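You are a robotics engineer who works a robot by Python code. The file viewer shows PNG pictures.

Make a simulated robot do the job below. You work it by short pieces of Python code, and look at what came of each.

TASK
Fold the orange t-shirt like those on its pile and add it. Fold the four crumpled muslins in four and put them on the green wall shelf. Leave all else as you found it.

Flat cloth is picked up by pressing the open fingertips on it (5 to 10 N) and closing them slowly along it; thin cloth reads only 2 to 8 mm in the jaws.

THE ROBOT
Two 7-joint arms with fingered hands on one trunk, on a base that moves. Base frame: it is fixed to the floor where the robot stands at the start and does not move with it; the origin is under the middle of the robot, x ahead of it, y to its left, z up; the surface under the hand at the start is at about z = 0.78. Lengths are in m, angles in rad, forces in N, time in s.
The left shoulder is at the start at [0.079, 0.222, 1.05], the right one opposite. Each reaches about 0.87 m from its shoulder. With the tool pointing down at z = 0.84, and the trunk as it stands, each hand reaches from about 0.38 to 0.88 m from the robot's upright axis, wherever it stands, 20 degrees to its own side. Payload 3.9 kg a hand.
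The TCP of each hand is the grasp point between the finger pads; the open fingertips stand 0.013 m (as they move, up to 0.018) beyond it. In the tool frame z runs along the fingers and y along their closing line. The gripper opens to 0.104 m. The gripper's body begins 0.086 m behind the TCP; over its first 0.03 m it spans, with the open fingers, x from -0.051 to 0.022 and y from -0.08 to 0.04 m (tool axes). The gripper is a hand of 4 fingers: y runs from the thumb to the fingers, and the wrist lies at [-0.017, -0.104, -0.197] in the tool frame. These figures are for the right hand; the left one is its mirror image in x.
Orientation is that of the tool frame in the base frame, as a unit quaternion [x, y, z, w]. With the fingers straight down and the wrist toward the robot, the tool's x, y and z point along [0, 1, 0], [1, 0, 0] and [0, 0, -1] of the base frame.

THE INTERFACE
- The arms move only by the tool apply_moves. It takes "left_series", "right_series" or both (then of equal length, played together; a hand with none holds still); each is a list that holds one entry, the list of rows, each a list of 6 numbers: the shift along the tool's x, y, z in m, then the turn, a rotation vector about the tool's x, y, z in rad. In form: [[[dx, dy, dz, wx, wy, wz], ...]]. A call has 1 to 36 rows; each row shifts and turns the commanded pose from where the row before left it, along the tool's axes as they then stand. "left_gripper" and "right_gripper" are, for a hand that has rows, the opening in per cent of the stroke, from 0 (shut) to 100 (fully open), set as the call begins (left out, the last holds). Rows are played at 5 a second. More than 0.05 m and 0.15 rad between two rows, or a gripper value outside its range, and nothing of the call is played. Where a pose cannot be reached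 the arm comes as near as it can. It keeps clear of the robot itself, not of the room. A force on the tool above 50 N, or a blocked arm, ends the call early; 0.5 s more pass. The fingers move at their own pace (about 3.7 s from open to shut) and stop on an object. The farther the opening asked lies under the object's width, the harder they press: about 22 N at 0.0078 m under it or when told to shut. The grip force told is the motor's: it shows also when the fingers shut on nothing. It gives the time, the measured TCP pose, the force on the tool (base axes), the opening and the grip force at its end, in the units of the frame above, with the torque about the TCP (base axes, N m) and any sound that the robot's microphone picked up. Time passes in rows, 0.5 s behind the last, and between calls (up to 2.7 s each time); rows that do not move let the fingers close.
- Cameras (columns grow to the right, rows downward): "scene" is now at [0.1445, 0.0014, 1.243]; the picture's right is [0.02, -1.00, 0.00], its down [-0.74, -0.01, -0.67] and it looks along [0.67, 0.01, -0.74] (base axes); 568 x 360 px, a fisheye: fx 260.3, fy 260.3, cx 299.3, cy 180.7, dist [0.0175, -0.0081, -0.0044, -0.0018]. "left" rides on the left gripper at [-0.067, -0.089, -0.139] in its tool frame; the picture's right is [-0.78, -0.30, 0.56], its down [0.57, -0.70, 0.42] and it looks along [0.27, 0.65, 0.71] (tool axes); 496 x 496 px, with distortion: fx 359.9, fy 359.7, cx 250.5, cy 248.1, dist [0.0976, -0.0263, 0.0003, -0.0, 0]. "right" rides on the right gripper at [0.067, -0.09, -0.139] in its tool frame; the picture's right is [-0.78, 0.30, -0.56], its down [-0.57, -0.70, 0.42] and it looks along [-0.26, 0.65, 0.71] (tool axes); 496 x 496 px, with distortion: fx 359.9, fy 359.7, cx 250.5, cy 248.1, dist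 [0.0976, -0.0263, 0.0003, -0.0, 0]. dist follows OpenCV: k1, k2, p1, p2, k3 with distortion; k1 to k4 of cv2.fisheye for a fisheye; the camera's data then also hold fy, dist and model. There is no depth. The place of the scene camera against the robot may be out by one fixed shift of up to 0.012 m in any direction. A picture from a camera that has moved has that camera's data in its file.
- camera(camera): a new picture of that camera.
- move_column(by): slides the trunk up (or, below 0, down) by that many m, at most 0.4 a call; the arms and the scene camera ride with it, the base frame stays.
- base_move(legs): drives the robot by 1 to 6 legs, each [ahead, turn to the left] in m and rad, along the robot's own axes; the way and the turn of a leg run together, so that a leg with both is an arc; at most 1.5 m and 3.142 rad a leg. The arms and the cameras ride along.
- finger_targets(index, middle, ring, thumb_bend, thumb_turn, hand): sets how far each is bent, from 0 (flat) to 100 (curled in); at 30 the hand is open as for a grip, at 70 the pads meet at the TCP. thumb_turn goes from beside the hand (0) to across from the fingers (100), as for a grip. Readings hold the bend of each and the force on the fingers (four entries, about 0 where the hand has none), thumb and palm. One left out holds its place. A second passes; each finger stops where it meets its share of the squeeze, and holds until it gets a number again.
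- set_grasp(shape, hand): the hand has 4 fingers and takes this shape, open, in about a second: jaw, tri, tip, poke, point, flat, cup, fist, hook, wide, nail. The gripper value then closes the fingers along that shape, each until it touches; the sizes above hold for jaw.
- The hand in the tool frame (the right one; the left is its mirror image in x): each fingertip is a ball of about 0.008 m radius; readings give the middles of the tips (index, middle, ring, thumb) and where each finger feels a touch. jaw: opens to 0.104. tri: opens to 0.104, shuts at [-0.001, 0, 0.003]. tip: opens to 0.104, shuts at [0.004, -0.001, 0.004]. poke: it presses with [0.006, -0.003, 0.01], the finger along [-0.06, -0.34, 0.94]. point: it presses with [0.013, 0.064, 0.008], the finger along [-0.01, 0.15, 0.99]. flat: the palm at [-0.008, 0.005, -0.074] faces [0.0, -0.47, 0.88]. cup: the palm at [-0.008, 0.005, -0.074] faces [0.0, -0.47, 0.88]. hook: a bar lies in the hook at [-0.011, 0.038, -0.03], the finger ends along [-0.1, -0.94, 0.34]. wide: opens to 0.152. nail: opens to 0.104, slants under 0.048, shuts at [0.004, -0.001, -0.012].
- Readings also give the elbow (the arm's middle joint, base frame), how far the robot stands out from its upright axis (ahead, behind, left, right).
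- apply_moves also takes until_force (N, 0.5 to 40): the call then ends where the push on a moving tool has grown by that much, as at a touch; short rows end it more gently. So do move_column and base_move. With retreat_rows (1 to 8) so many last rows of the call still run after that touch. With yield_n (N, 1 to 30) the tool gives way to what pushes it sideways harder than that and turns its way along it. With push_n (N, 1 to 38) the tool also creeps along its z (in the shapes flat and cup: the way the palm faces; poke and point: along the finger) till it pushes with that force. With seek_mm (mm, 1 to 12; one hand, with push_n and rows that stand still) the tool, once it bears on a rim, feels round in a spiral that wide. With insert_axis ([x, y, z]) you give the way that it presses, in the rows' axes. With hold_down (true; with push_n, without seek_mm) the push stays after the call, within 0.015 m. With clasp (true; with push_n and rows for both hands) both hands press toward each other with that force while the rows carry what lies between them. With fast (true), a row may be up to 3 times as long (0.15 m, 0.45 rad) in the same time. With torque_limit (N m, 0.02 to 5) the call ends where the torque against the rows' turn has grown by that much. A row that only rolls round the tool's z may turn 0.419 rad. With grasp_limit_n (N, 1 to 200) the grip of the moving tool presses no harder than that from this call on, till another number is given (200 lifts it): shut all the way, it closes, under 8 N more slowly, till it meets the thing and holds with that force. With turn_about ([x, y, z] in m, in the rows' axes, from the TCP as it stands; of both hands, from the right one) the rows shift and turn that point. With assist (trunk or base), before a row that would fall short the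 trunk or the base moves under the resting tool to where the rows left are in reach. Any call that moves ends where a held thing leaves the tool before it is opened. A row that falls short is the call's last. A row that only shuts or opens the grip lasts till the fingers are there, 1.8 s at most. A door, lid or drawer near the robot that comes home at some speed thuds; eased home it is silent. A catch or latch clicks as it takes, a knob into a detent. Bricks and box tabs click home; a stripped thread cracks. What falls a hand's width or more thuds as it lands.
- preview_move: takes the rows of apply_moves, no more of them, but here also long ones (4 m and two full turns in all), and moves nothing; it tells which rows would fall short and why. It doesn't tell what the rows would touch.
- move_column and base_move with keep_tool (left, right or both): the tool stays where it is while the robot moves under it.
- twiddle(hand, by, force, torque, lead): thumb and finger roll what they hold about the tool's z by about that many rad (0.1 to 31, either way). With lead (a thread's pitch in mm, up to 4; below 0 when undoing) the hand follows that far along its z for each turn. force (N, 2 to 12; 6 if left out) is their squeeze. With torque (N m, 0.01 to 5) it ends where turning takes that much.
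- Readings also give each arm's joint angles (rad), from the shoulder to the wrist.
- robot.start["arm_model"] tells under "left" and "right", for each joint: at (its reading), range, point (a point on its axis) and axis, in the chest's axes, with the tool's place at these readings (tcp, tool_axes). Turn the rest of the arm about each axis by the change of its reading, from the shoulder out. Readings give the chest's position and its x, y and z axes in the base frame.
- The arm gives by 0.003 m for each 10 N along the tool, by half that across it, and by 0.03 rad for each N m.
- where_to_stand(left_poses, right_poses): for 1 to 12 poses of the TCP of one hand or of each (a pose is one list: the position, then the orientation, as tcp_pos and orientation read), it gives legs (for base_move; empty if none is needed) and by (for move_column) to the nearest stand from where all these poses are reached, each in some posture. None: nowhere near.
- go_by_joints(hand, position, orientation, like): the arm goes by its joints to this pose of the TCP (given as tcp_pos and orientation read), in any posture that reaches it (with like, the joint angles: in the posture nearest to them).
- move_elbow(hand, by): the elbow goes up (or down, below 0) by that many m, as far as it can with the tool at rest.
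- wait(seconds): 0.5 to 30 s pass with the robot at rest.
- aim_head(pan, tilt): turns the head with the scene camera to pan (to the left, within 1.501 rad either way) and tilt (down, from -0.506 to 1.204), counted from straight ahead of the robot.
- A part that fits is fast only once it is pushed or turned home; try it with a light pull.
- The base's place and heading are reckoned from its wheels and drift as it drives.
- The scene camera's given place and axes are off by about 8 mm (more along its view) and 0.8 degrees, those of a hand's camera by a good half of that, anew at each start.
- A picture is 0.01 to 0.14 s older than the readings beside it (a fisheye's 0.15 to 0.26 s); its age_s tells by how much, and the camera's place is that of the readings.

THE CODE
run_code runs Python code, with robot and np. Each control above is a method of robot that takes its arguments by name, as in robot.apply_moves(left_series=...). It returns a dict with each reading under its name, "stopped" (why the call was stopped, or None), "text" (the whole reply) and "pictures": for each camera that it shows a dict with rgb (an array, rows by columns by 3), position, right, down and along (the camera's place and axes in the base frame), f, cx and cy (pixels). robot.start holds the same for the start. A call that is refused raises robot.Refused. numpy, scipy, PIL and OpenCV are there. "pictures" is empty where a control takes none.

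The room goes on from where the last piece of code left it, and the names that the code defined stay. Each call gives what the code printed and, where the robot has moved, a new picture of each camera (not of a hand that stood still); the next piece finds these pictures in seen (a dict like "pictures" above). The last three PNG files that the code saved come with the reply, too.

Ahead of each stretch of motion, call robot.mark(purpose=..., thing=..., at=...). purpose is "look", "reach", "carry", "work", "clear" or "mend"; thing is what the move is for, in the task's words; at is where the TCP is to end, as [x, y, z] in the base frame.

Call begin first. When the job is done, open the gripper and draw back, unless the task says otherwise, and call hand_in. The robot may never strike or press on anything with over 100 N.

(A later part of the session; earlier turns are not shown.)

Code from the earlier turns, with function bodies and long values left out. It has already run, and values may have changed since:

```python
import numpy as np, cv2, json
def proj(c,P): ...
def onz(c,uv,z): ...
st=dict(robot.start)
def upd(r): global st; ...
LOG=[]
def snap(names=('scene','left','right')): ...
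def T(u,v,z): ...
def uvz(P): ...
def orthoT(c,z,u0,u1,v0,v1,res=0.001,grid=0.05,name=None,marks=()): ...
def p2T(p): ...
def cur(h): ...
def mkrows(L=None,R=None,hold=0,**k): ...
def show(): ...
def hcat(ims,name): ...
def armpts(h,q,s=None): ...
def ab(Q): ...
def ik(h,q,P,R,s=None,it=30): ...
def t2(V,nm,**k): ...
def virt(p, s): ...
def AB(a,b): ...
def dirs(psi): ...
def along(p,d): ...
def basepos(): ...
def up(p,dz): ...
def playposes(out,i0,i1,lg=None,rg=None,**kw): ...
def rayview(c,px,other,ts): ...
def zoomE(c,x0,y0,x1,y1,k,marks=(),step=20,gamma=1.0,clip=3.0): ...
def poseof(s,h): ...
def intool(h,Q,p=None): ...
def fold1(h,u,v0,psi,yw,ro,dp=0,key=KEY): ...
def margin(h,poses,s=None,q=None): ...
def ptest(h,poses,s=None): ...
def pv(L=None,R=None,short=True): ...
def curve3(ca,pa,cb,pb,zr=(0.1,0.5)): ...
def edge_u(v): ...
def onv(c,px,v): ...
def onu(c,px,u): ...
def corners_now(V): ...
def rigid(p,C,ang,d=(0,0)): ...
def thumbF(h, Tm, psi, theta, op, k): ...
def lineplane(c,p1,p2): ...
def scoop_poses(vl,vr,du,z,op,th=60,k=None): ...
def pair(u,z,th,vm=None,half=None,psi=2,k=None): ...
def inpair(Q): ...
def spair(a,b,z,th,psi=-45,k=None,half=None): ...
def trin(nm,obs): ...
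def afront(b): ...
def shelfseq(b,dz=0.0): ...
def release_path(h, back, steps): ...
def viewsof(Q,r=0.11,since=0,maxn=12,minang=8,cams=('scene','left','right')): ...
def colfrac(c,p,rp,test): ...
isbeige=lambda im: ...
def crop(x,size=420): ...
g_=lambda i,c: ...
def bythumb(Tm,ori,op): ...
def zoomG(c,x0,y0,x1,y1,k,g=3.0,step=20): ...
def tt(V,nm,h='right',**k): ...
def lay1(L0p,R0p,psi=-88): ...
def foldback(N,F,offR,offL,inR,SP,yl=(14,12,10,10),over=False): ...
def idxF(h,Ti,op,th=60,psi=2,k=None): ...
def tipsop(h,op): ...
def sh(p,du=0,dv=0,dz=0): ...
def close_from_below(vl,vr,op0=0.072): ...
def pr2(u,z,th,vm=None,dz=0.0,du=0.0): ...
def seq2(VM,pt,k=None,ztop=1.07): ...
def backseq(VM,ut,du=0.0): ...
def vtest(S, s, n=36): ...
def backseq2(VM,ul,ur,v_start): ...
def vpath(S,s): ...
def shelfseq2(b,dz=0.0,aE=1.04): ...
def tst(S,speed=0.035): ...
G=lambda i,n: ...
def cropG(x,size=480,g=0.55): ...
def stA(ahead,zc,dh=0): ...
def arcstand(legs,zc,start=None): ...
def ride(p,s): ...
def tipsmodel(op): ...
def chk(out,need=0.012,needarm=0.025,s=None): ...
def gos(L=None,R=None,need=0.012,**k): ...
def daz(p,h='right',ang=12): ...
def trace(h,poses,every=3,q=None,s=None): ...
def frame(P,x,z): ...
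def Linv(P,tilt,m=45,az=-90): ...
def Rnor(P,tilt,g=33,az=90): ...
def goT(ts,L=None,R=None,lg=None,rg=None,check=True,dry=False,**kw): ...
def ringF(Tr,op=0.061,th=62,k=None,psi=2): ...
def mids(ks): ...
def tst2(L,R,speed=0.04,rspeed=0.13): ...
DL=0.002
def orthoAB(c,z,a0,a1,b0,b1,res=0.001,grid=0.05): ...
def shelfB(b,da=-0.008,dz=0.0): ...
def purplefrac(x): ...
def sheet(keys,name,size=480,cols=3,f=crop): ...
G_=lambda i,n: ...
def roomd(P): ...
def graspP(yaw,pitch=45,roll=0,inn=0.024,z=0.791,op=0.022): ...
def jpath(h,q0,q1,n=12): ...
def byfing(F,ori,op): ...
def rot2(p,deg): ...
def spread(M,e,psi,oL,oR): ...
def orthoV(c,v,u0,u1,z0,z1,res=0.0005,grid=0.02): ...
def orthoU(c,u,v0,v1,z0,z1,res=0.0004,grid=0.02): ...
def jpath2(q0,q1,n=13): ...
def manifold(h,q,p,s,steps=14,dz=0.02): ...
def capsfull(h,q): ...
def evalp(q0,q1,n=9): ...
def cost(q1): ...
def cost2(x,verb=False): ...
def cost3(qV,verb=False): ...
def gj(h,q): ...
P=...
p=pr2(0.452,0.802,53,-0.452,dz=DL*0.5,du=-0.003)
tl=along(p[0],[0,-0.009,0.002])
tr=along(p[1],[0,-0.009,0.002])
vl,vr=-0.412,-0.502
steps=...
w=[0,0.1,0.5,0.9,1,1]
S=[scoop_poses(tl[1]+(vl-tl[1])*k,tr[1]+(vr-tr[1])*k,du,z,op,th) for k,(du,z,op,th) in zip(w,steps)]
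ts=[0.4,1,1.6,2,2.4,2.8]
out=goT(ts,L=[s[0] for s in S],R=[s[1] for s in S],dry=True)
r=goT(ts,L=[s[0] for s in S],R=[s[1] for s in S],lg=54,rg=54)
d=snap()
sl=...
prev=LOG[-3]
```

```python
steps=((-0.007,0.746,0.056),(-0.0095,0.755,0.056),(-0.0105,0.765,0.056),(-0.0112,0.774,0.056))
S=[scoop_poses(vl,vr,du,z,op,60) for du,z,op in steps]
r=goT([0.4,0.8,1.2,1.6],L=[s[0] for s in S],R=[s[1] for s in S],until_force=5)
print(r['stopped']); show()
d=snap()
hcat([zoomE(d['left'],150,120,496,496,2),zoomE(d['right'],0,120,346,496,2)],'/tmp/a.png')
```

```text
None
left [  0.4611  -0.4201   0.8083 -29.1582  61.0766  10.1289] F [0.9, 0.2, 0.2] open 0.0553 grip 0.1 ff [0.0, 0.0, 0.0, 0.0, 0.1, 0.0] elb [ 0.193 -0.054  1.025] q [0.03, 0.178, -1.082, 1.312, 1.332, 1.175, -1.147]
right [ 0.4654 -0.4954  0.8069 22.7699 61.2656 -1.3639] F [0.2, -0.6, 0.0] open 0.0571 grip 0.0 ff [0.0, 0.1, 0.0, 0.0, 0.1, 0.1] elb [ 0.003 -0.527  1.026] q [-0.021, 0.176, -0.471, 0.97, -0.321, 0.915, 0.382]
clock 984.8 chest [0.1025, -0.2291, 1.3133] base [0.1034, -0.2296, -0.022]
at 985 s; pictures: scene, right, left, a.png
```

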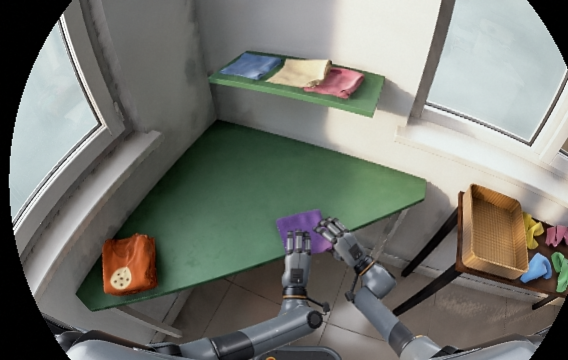

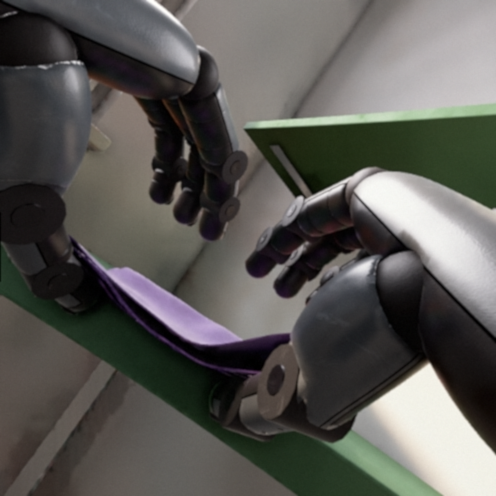

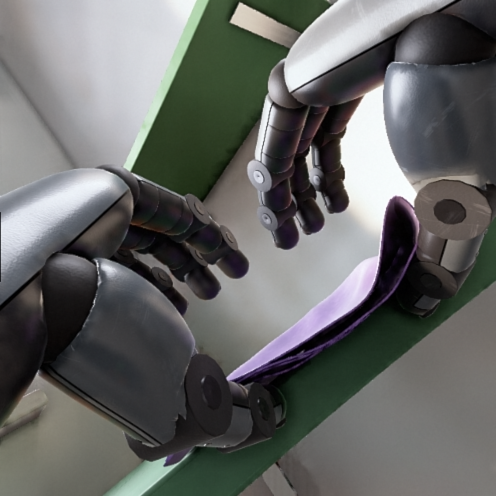

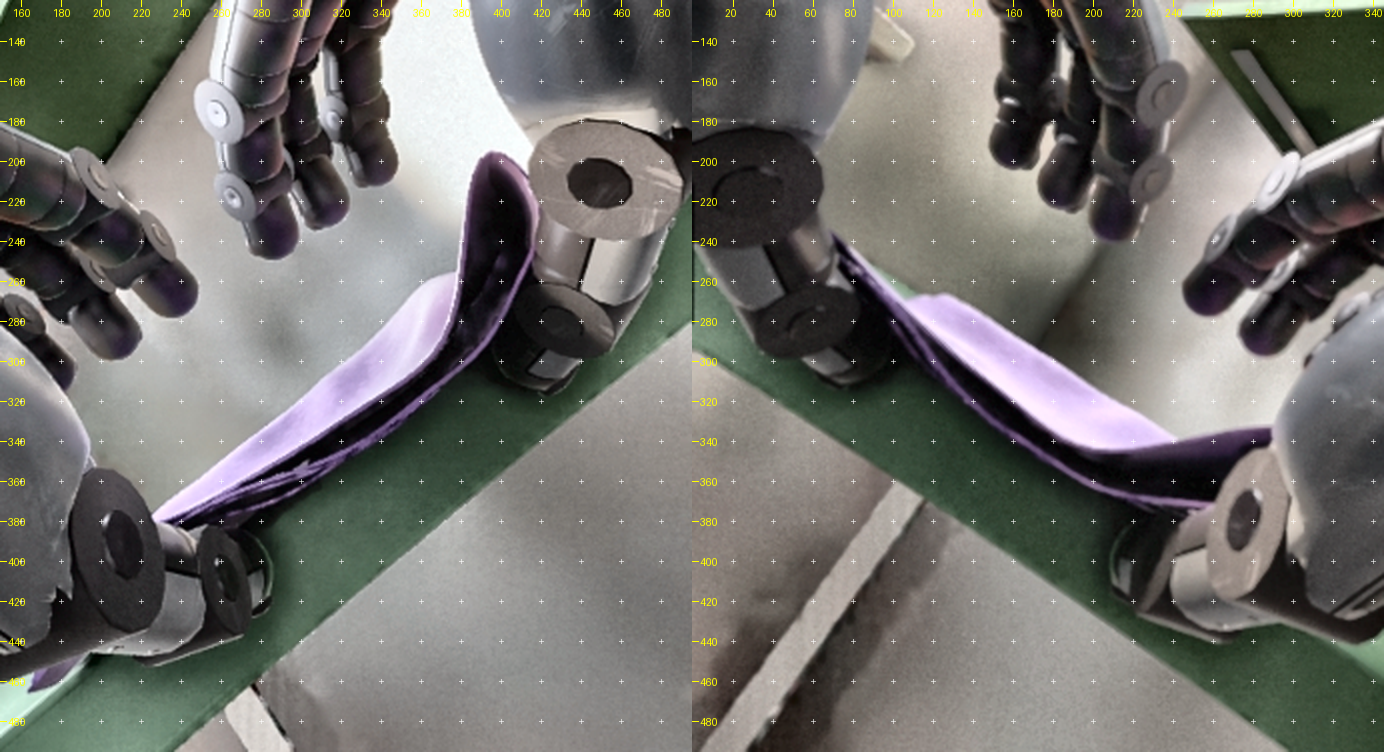

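```python
hcat([zoomG(d['left'],210,300,350,440,5,g=0.45,step=10),zoomG(d['left'],330,190,470,330,5,g=0.45,step=10)],'/tmp/a.png')
hcat([zoomG(d['right'],30,210,170,350,5,g=0.45,step=10),zoomG(d['right'],160,310,300,450,5,g=0.45,step=10)],'/tmp/b.png')
```

```text
at 985 s; pictures: a.png, b.png
```

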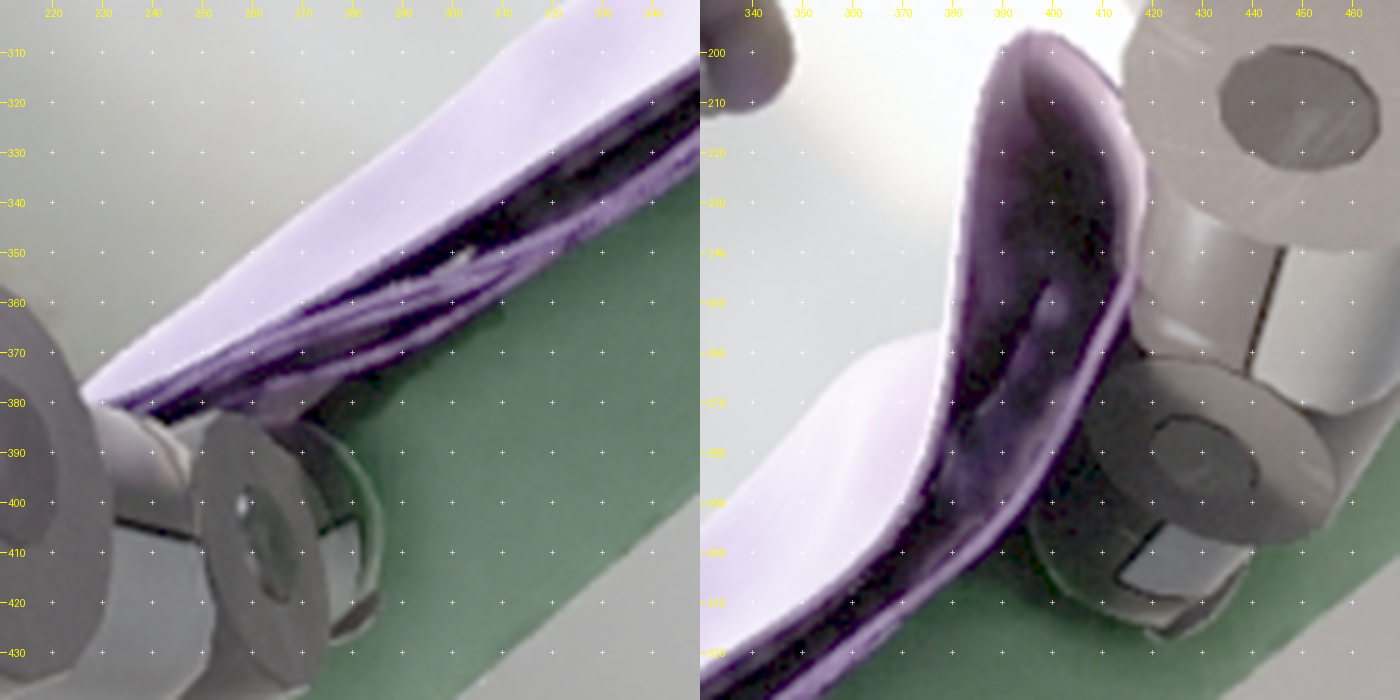

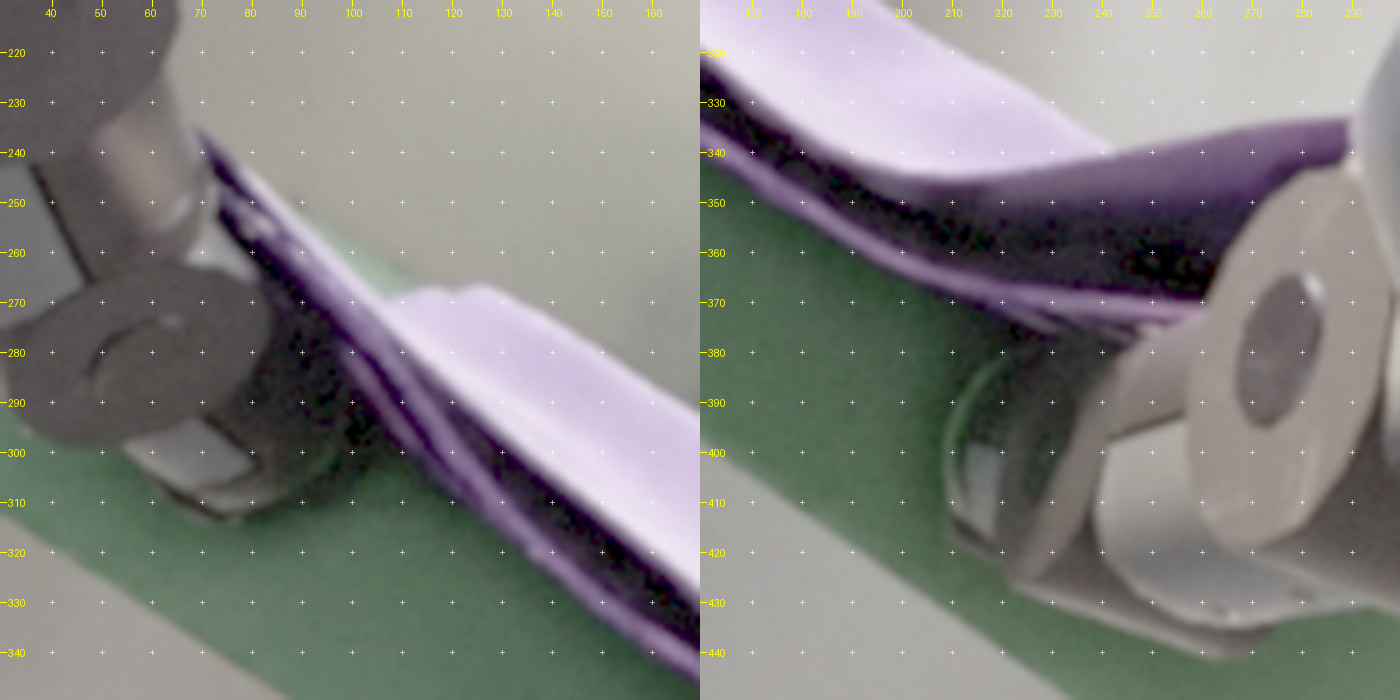

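```python
steps=((-0.011,0.778,0.040),(-0.0108,0.783,0.018),(-0.0105,0.786,0.0),(-0.0105,0.787,0),(-0.0105,0.787,0))
S=[scoop_poses(vl,vr,du,z,op,60) for du,z,op in steps]
r=goT([0.6,1.4,2.0,2.2,2.6],L=[s[0] for s in S],R=[s[1] for s in S],lg=0,rg=0)
print(r['stopped']); show()
d=snap()
hcat([zoomG(d['left'],170,150,440,420,2.6,g=0.6),zoomG(d['right'],50,150,320,420,2.6,g=0.6)],'/tmp/a.png')
orthoT(d['scene'],0.79,0.38,0.70,-0.62,-0.30,res=0.0005,grid=0.02,name='/tmp/o.png')
orthoAB(d['scene'],1.155,0.8,1.15,-0.12,0.5,res=0.0006).save('/tmp/o2.png')
```

```text
None
left [  0.4498  -0.4144   0.7954 -28.197   60.7722   9.5247] F [0.9, -0.3, 0.7] open 0.0 grip 22.4 ff [0.0, 0.1, 0.0, 0.0, 0.1, 0.0] elb [ 0.188 -0.057  1.024] q [0.017, 0.162, -1.096, 1.267, 1.314, 1.203, -1.112]
right [ 0.4542 -0.501   0.7959 21.9849 61.8187 -0.5109] F [0.1, 0.2, 0.4] open 0.0 grip 22.0 ff [0.1, 0.0, 0.1, 0.1, 0.0, 0.1] elb [ 0.004 -0.527  1.026] q [-0.016, 0.18, -0.471, 0.916, -0.304, 0.972, 0.37]
clock 987.6 chest [0.1026, -0.2293, 1.3133] base [0.1034, -0.2296, -0.022]
at 988 s; pictures: scene, right, left, a.png, o.png, o2.png
```

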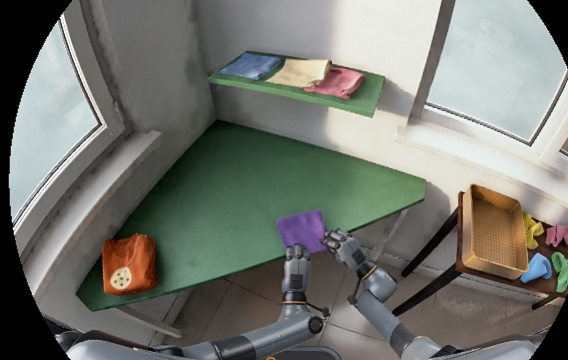

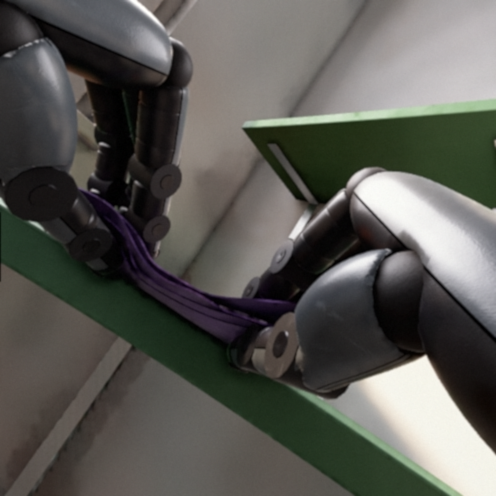

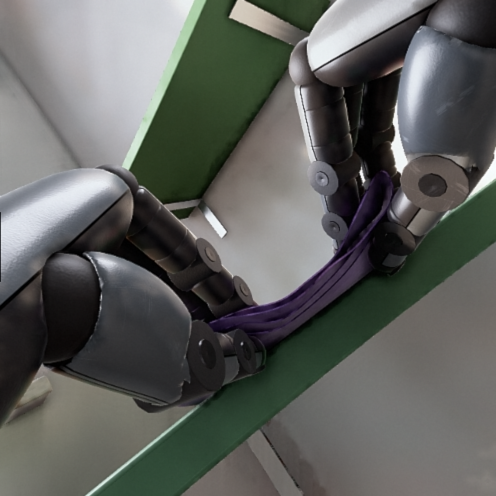

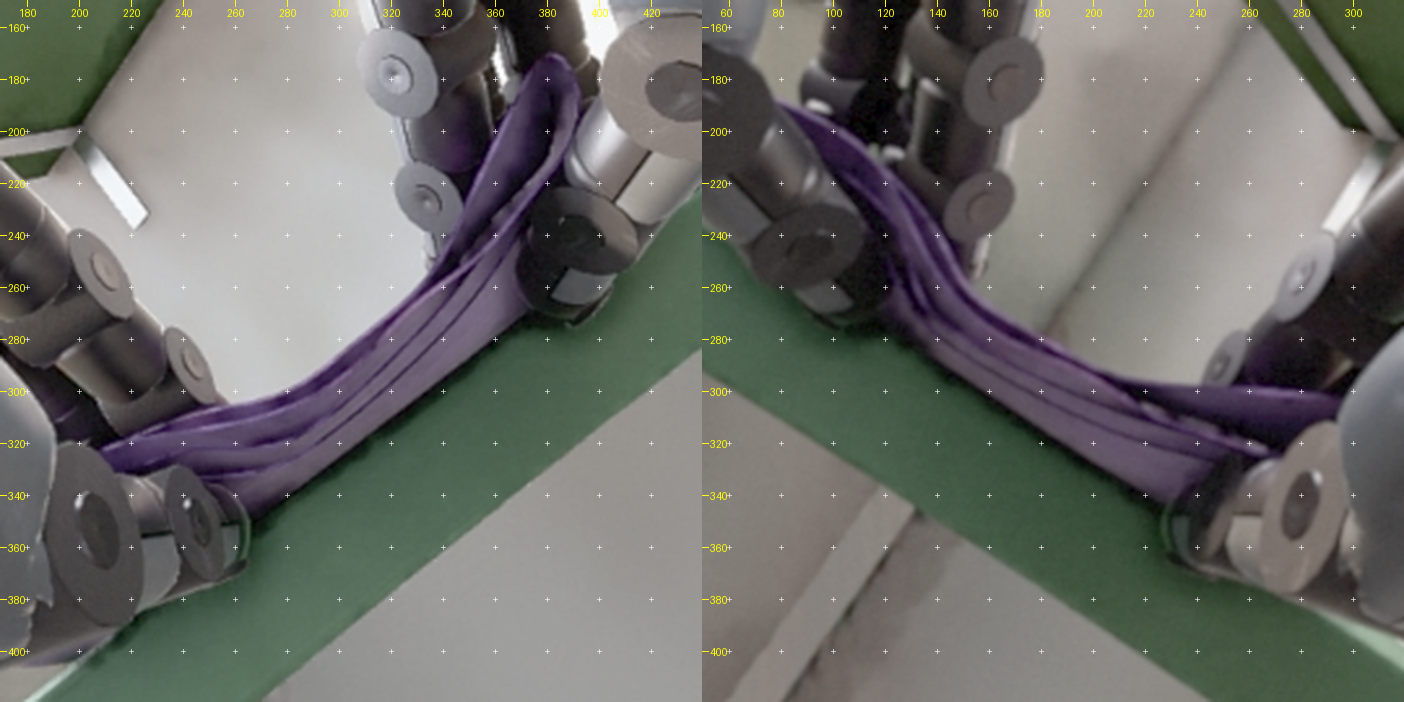

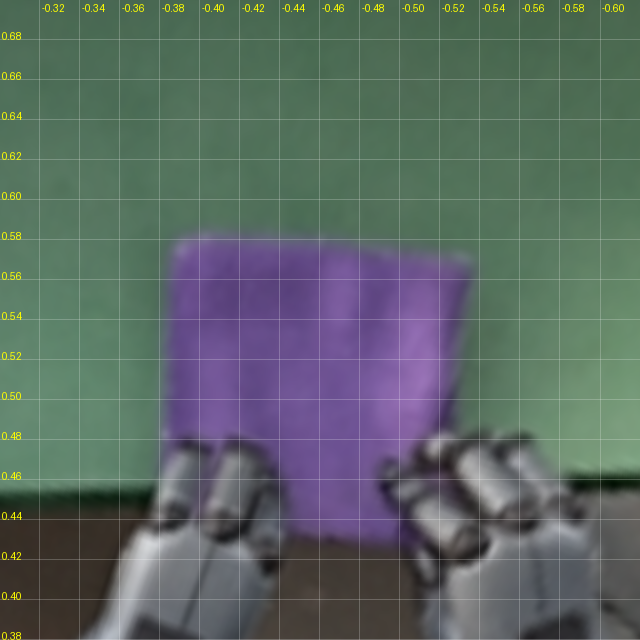

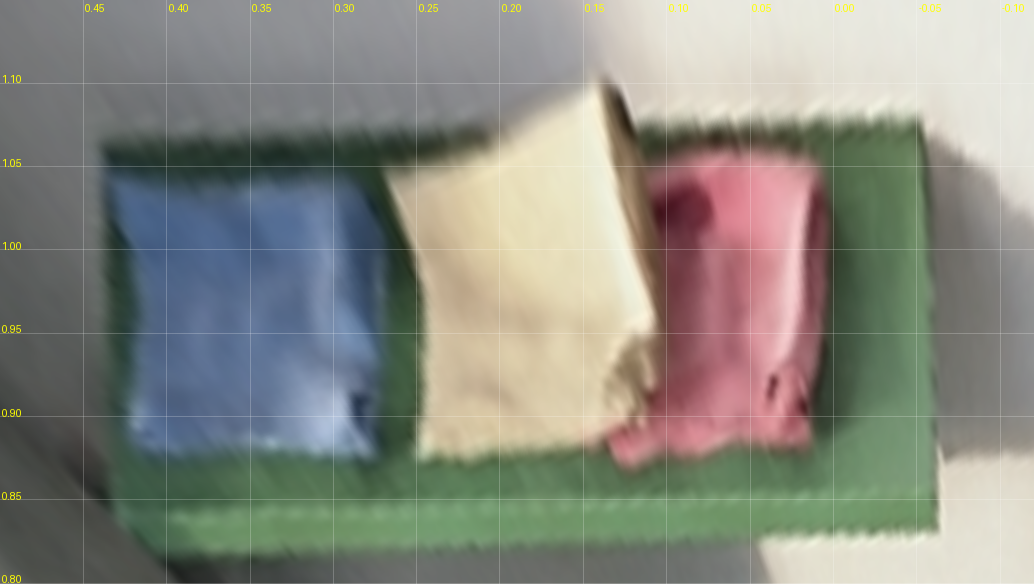

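```python
HALF=0.0415
s15,bp=arcstand([[0.15,0]],1.314); print(bp)
A0=spair(0.76,0.305,1.19,54,-25,half=0.0405)
tgt=(virt(A0[0],s15),virt(A0[1],s15))
S=[pair(0.459,0.835,58,vm=-0.457,psi=2,half=0.0428),pair(0.494,0.905,55,vm=-0.443,psi=0,half=0.042),pair(0.55,1.04,54,vm=-0.365,psi=-12,half=0.041),tgt]
print(tst(S,0.035))
robot.mark(purpose='carry',thing='purple muslin',at=list(T(*AB(0.914,0.338),1.19)))
r=gos(L=[s[0] for s in S],R=[s[1] for s in S],speed=0.03,need=0.0)
print(r['stopped']); show(); d=snap()
```

```text
[  0.155  -0.307 -21.887]
['every row is in reach']
None
left [  0.6291  -0.2259   1.1891 -50.5606  55.3179   4.0169] F [-0.2, -4.6, 0.4] open 0.0 grip 22.2 ff [0.0, 0.0, 0.0, 0.1, 0.2, 0.0] elb [0.262 0.202 1.291] q [-0.29, 1.487, 0.152, 2.3, 2.553, 0.201, -1.157]
right [ 0.5962 -0.297   1.188  -7.2427 55.6375  2.5031] F [1.5, 4.3, 0.0] open 0.0 grip 21.6 ff [0.0, 0.1, 0.1, 0.1, 0.1, 0.0] elb [ 0.181 -0.552  1.092] q [0.656, 0.148, -1.084, 1.738, -0.829, -1.096, 1.34]
clock 992.6 chest [0.1028, -0.229, 1.3139] base [0.1034, -0.2296, -0.022]
at 993 s; pictures: scene, right, left
```

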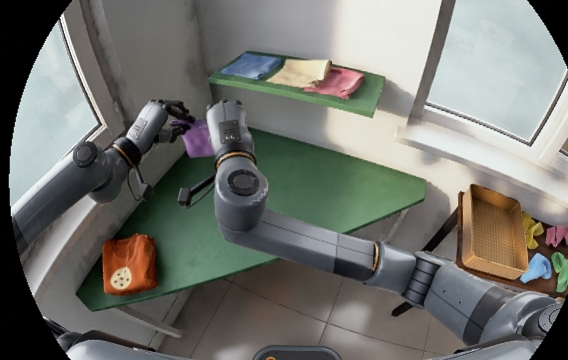

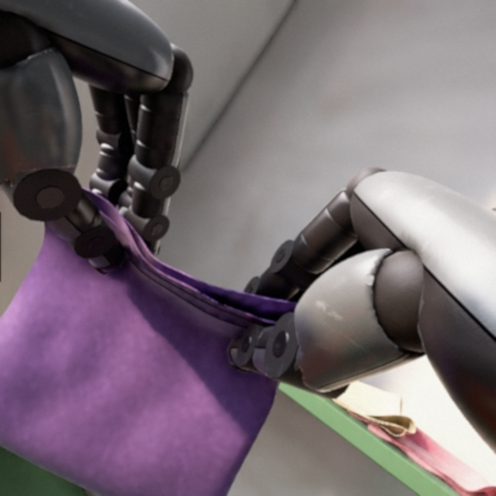

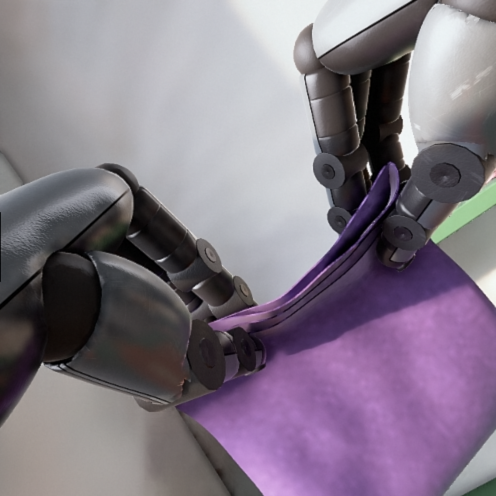

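```python
r=upd(robot.base_move(legs=[[0.15,0]])); print(r['stopped'],basepos())
d=snap(('scene',)); orthoAB(d['scene'],1.155,0.8,1.15,-0.12,0.5,res=0.0006).save('/tmp/o.png')
b=0.34
app=[(0.78,b-0.015,1.285,50,-36,None,0.039),(0.87,b,1.325,45,-43,None,0.0395),(1.012,b,1.31,42,-43,None,0.0405)]
lay=[(1.02,b,1.283,43,-43),(1.012,b,1.265,44,-43),(0.988,b,1.25,45,-43),(0.96,b,1.229,45,-43),(0.933,b,1.204,45,-43),(0.916,b,1.19,45,-43)]
HALF=0.0405
A_=[spair(*x) for x in app]; L_=[spair(*x) for x in lay]
print(tst(A_+L_,0.04))
a,out=mkrows([x[0] for x in A_+L_],[x[1] for x in A_+L_]); print(chk(out,0.012))
q=st['right_joint angles']
for i,p in enumerate(out['right']):
    q,e=ik('right',q,*p2T(p),st,it=40)
    if i%3==0: E=uvz(armpts('right',q,st)[2][3]); Wr=uvz(armpts('right',q,st)[2][5]); print(i,np.round(q,2),'elbow',np.round(ab(E),3),round(E[2],3),'wrist',np.round(ab(Wr),3),round(Wr[2],3))
```

```text
None [  0.153  -0.306 -21.83 ]
['every row is in reach']
[]
0 [ 0.68  0.11 -1.07  1.73 -0.81 -1.14  1.3 ] elbow [ 0.654 -0.191] 1.096 wrist [0.605 0.122] 1.228
3 [ 0.87 -0.1  -0.91  1.61 -0.71 -1.37  1.14] elbow [ 0.65  -0.117] 1.137 wrist [0.603 0.167] 1.325
6 [ 1.08 -0.15 -0.69  1.33 -0.6  -1.35  1.13] elbow [ 0.664 -0.083] 1.189 wrist [0.68  0.203] 1.38
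9 [ 1.21 -0.07 -0.57  1.04 -0.47 -1.09  1.16] elbow [ 0.691 -0.086] 1.225 wrist [0.796 0.203] 1.382
12 [ 1.11 -0.05 -0.65  0.99 -0.59 -0.99  1.3 ] elbow [ 0.689 -0.101] 1.199 wrist [0.808 0.202] 1.312
15 [ 0.91 -0.08 -0.77  1.17 -0.73 -1.1   1.36] elbow [ 0.66  -0.117] 1.147 wrist [0.734 0.202] 1.253
at 998 s; pictures: scene, right, left, o.png
```

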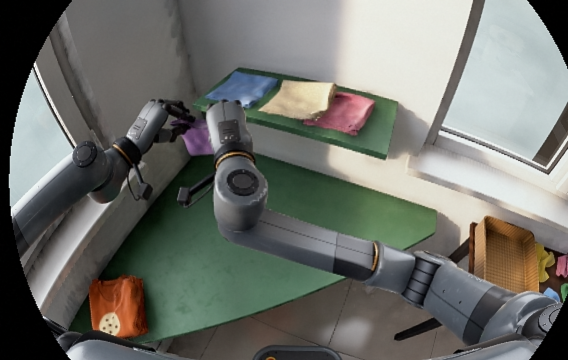

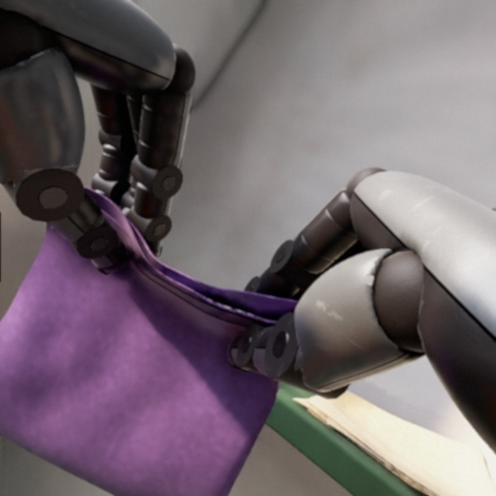

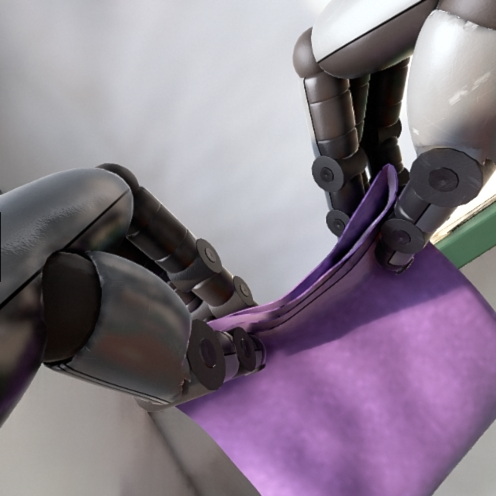

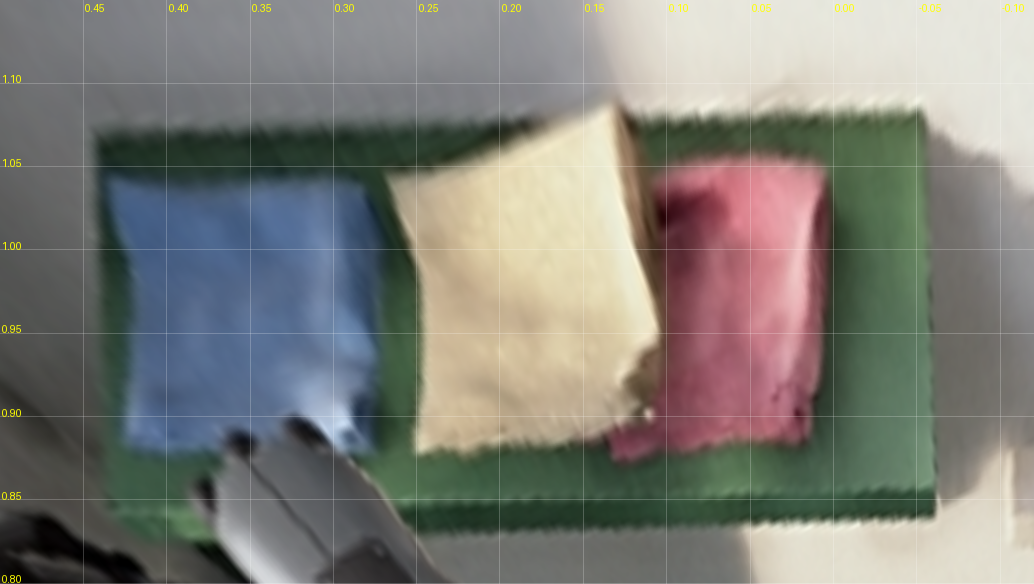

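```python
r=gos(L=[x[0] for x in A_],R=[x[1] for x in A_],speed=0.03)
print(r['stopped']); show(); d=snap()
zoomE(d['scene'],205,15,315,110,8,step=10).save('/tmp/a.png')
print([np.round(ab(cur(h)),3) for h in('left','right')])
```

```text
None
left [  0.9835  -0.4465   1.3103 -63.3893  44.8024  -3.064 ] F [0.7, -0.7, 0.6] open 0.0 grip 22.1 ff [0.0, 0.1, 0.0, 0.0, 0.1, 0.1] elb [ 0.603 -0.09   1.307] q [1.227, 0.845, -0.618, 1.023, 1.977, -0.689, -0.709]
right [  0.9283  -0.5051   1.3105 -29.7846  44.2535   7.8524] F [0.5, 0.3, 0.1] open 0.0 grip 21.6 ff [0.0, 0.1, 0.0, 0.1, 0.1, 0.0] elb [ 0.435 -0.598  1.269] q [1.353, 0.148, -0.915, 1.014, -0.159, -1.086, 1.388]
clock 1002.0 chest [0.2516, -0.2327, 1.3148] base [0.2507, -0.233, -0.021]
[array([1.011, 0.38 ]), array([1.014, 0.299])]
at 1002 s; pictures: scene, right, left, a.png
```

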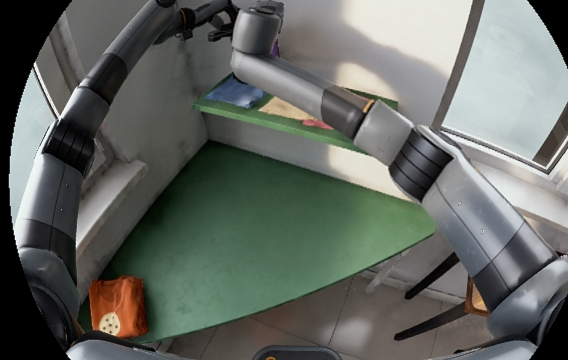

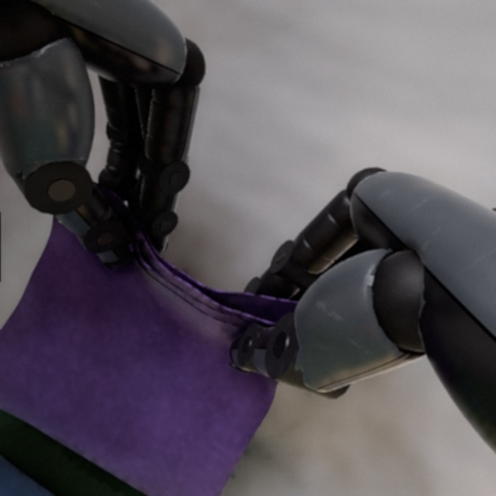

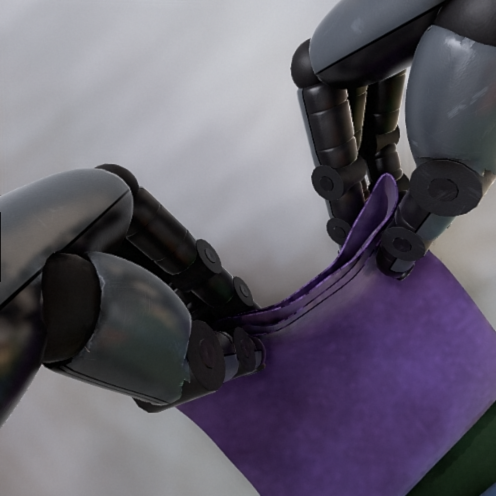

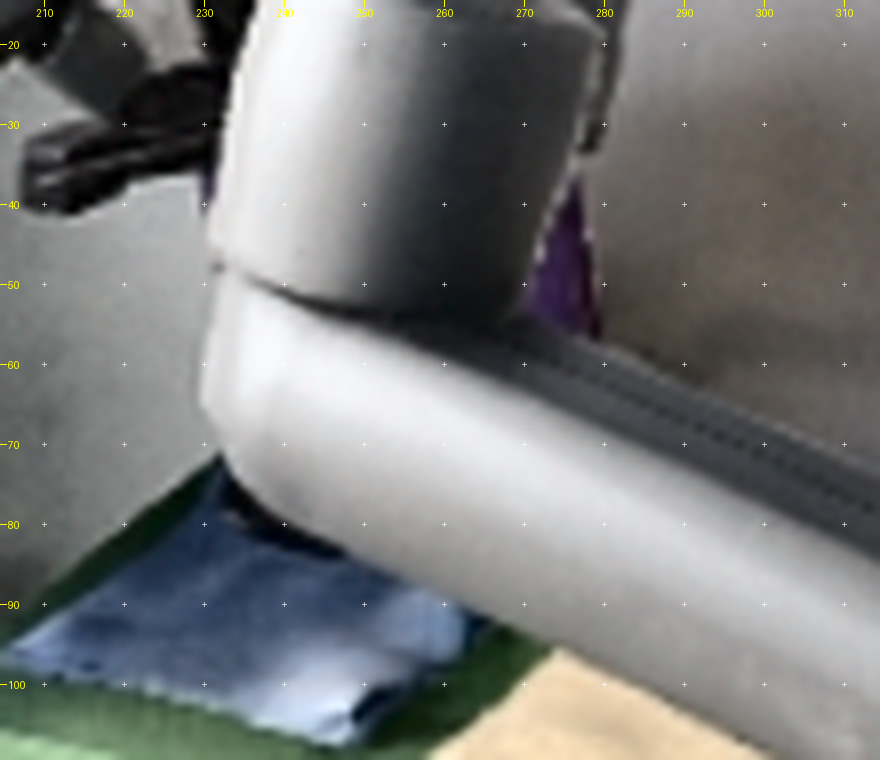

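```python
b=0.341
lay=[(1.021,b,1.284,43,-43),(1.012,b,1.265,44,-43),(0.988,b,1.25,45,-43),(0.96,b,1.229,45,-43),(0.933,b,1.204,45,-43),(0.915,b,1.189,45,-43)]
L_=[spair(*x) for x in lay]
r=gos(L=[x[0] for x in L_],R=[x[1] for x in L_],speed=0.015,need=0.008)
print(r['stopped']); show(); d=snap()
orthoAB(d['scene'],1.165,0.8,1.15,-0.12,0.5,res=0.0006).save('/tmp/o2.png')
```

```text
None
left [  0.915   -0.3752   1.1888 -64.3319  47.1209  -1.3829] F [-0.3, -2.2, 0.7] open 0.0 grip 22.1 ff [0.0, 0.0, 0.0, 0.0, 0.0, 0.1] elb [0.547 0.02  1.236] q [0.716, 1.072, -0.49, 1.515, 2.145, -0.48, -0.876]
right [  0.8604  -0.4344   1.1893 -28.464   47.0905   6.6067] F [1.4, 2.1, 0.0] open 0.0 grip 21.9 ff [0.0, 0.0, 0.1, 0.1, 0.0, 0.0] elb [ 0.405 -0.599  1.188] q [1.084, 0.117, -1.094, 1.246, -0.445, -1.251, 1.58]
clock 1006.3 chest [0.2515, -0.232, 1.314] base [0.2507, -0.233, -0.021]
at 1006 s; pictures: scene, right, left, o2.png
```

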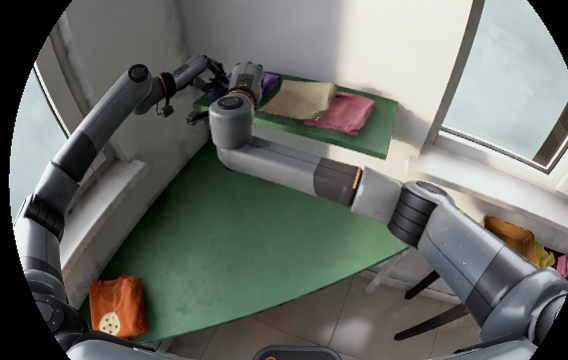

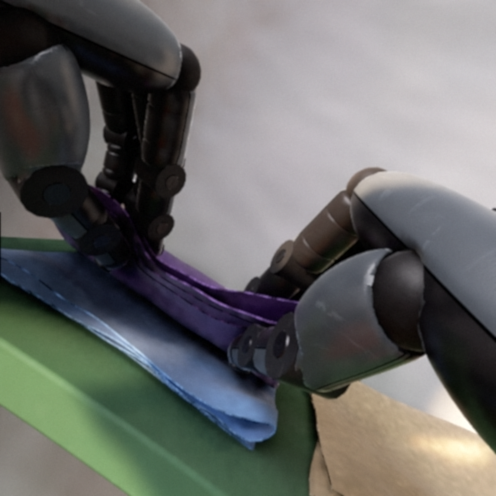

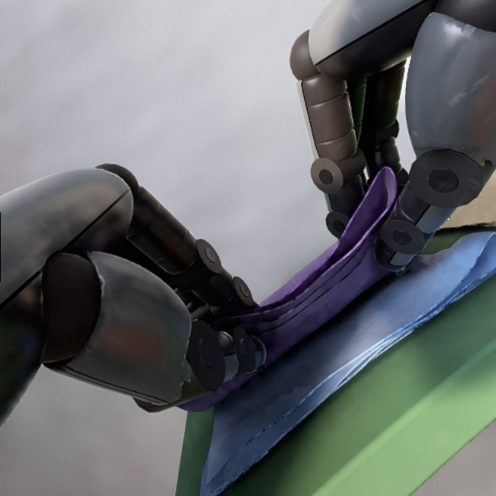

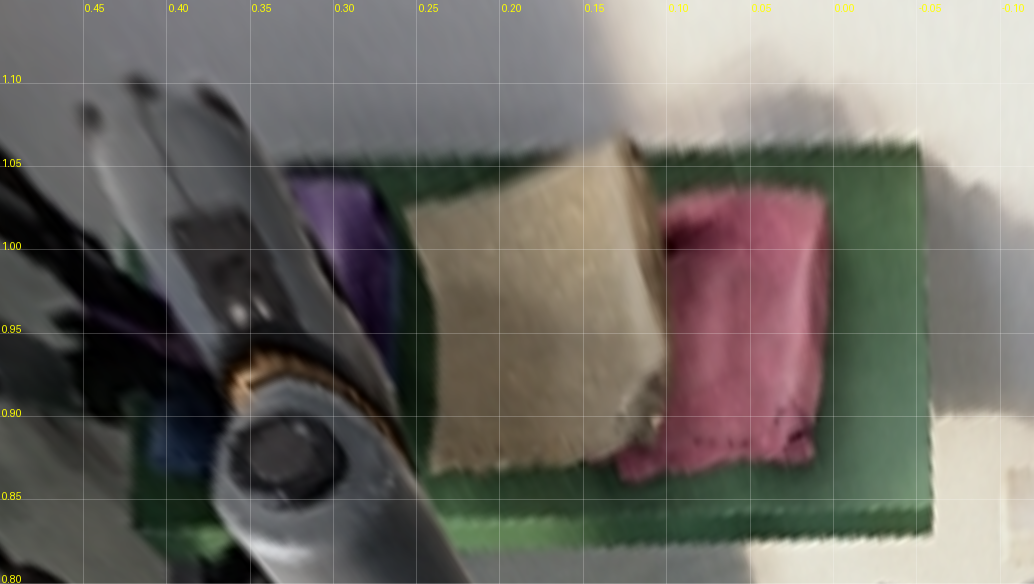

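```python
steps=[(0.004,0.001,0.009),(0.022,0.002,0.026),(0.05,0.005,0.034),(0.10,0.014,0.034)]
Lr=release_path('left',-dirs(-43)[0],steps); Rr=release_path('right',-dirs(-43)[0],steps)
out=goT([0.4,1,1.6,2.2],L=Lr,R=Rr,dry=True); bad=chk(out,0.0); print(bad)
robot.mark(purpose='clear',thing='purple muslin',at=list(T(*Rr[-1][:3])))
r=goT([0.4,1,1.6,2.2],L=Lr,R=Rr,lg=33,rg=33)
print(r['stopped']); show(); d=snap()
```

```text
['every row is in reach']
[]
None
left [  0.8485  -0.3178   1.2147 -64.3555  47.3745  -1.4729] F [0.9, 0.2, 0.6] open 0.033 grip 0.0 ff [0.0, 0.0, 0.0, 0.0, 0.0, 0.0] elb [0.49  0.092 1.265] q [0.415, 1.339, -0.278, 1.836, 2.295, -0.414, -0.848]
right [  0.7965  -0.3725   1.217  -28.4077  47.0235   6.4882] F [0.2, -0.4, -0.1] open 0.0348 grip 0.0 ff [0.1, 0.0, 0.1, 0.1, 0.0, 0.0] elb [ 0.402 -0.58   1.179] q [1.061, 0.049, -1.117, 1.445, -0.473, -1.487, 1.492]
clock 1011.1 chest [0.2519, -0.2323, 1.3144] base [0.2507, -0.233, -0.021]
at 1011 s; pictures: scene, right, left
```

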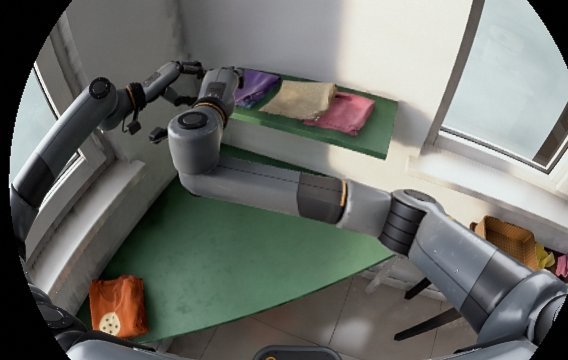

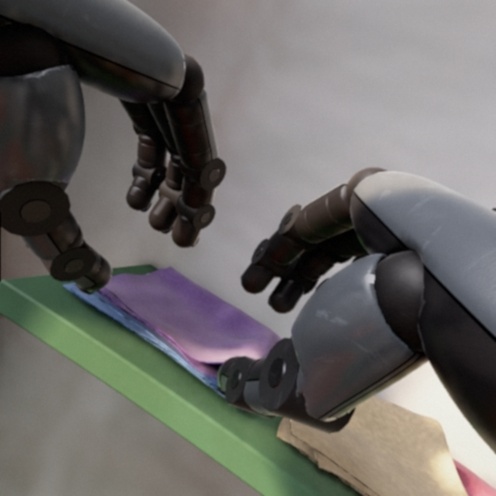

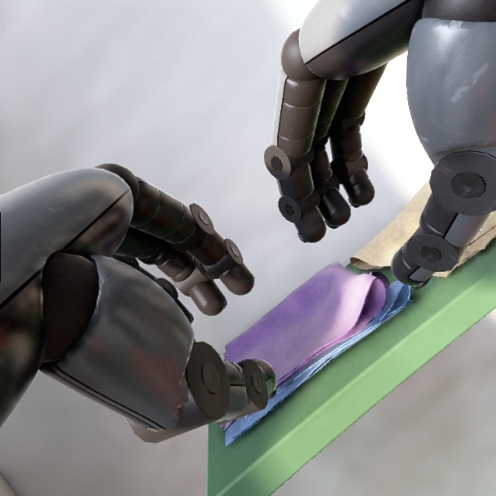

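```python
robot.mark(purpose='clear',thing='green wall shelf',at=list(T(0.42,-0.56,1.06)))
r=upd(robot.base_move(legs=[[-0.15,0]])); print(r['stopped'],basepos())
Lw=[[0.64,-0.19,1.17,-50,46,0],[0.56,-0.16,1.06,-35,45,0]]; Rw=[[0.57,-0.43,1.17,-27,48,3],[0.47,-0.58,1.06,-25,48,0]]
print(tst2(Lw,Rw)); a,out=mkrows(Lw,Rw,speed=0.035); print(chk(out,0.02))
r=gos(L=Lw,R=Rw,speed=0.03,lg=100,rg=100,need=0.02); print(r['stopped']); show()
d=snap(('scene',))
orthoAB(d['scene'],1.165,0.8,1.15,-0.12,0.5,res=0.0006).save('/tmp/o2.png')
zoomE(d['scene'],195,35,400,125,6,step=20,clip=1.5).save('/tmp/a.png')
orthoT(d['scene'],0.85,0.38,0.72,-0.06,0.28,res=0.0005,grid=0.05,name='/tmp/o.png')
```

```text
None [  0.012  -0.248 -21.314]
(['every row is in reach'], 12)
[]
None
left [  0.5614  -0.1607   1.0594 -35.4628  44.9237   0.1554] F [0.7, 0.2, 0.7] open 0.1028 grip 0.2 ff [0.1, 0.0, 0.0, 0.0, 0.1, 0.0] elb [0.219 0.216 1.309] q [-0.668, 1.517, 0.091, 2.436, 2.354, 0.511, -1.087]
right [  0.4722  -0.581    1.0585 -25.2311  47.8624   0.1805] F [0.0, -0.3, 0.4] open 0.103 grip 0.0 ff [0.0, 0.0, 0.0, 0.0, 0.0, 0.0] elb [ 0.016 -0.732  1.162] q [0.393, 1.014, -1.143, 2.105, -0.81, -1.216, 1.817]
clock 1017.1 chest [0.1007, -0.2298, 1.3147] base [0.0988, -0.2274, -0.012]
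at 1017 s; pictures: scene, right, left, o2.png, a.png, o.png
```

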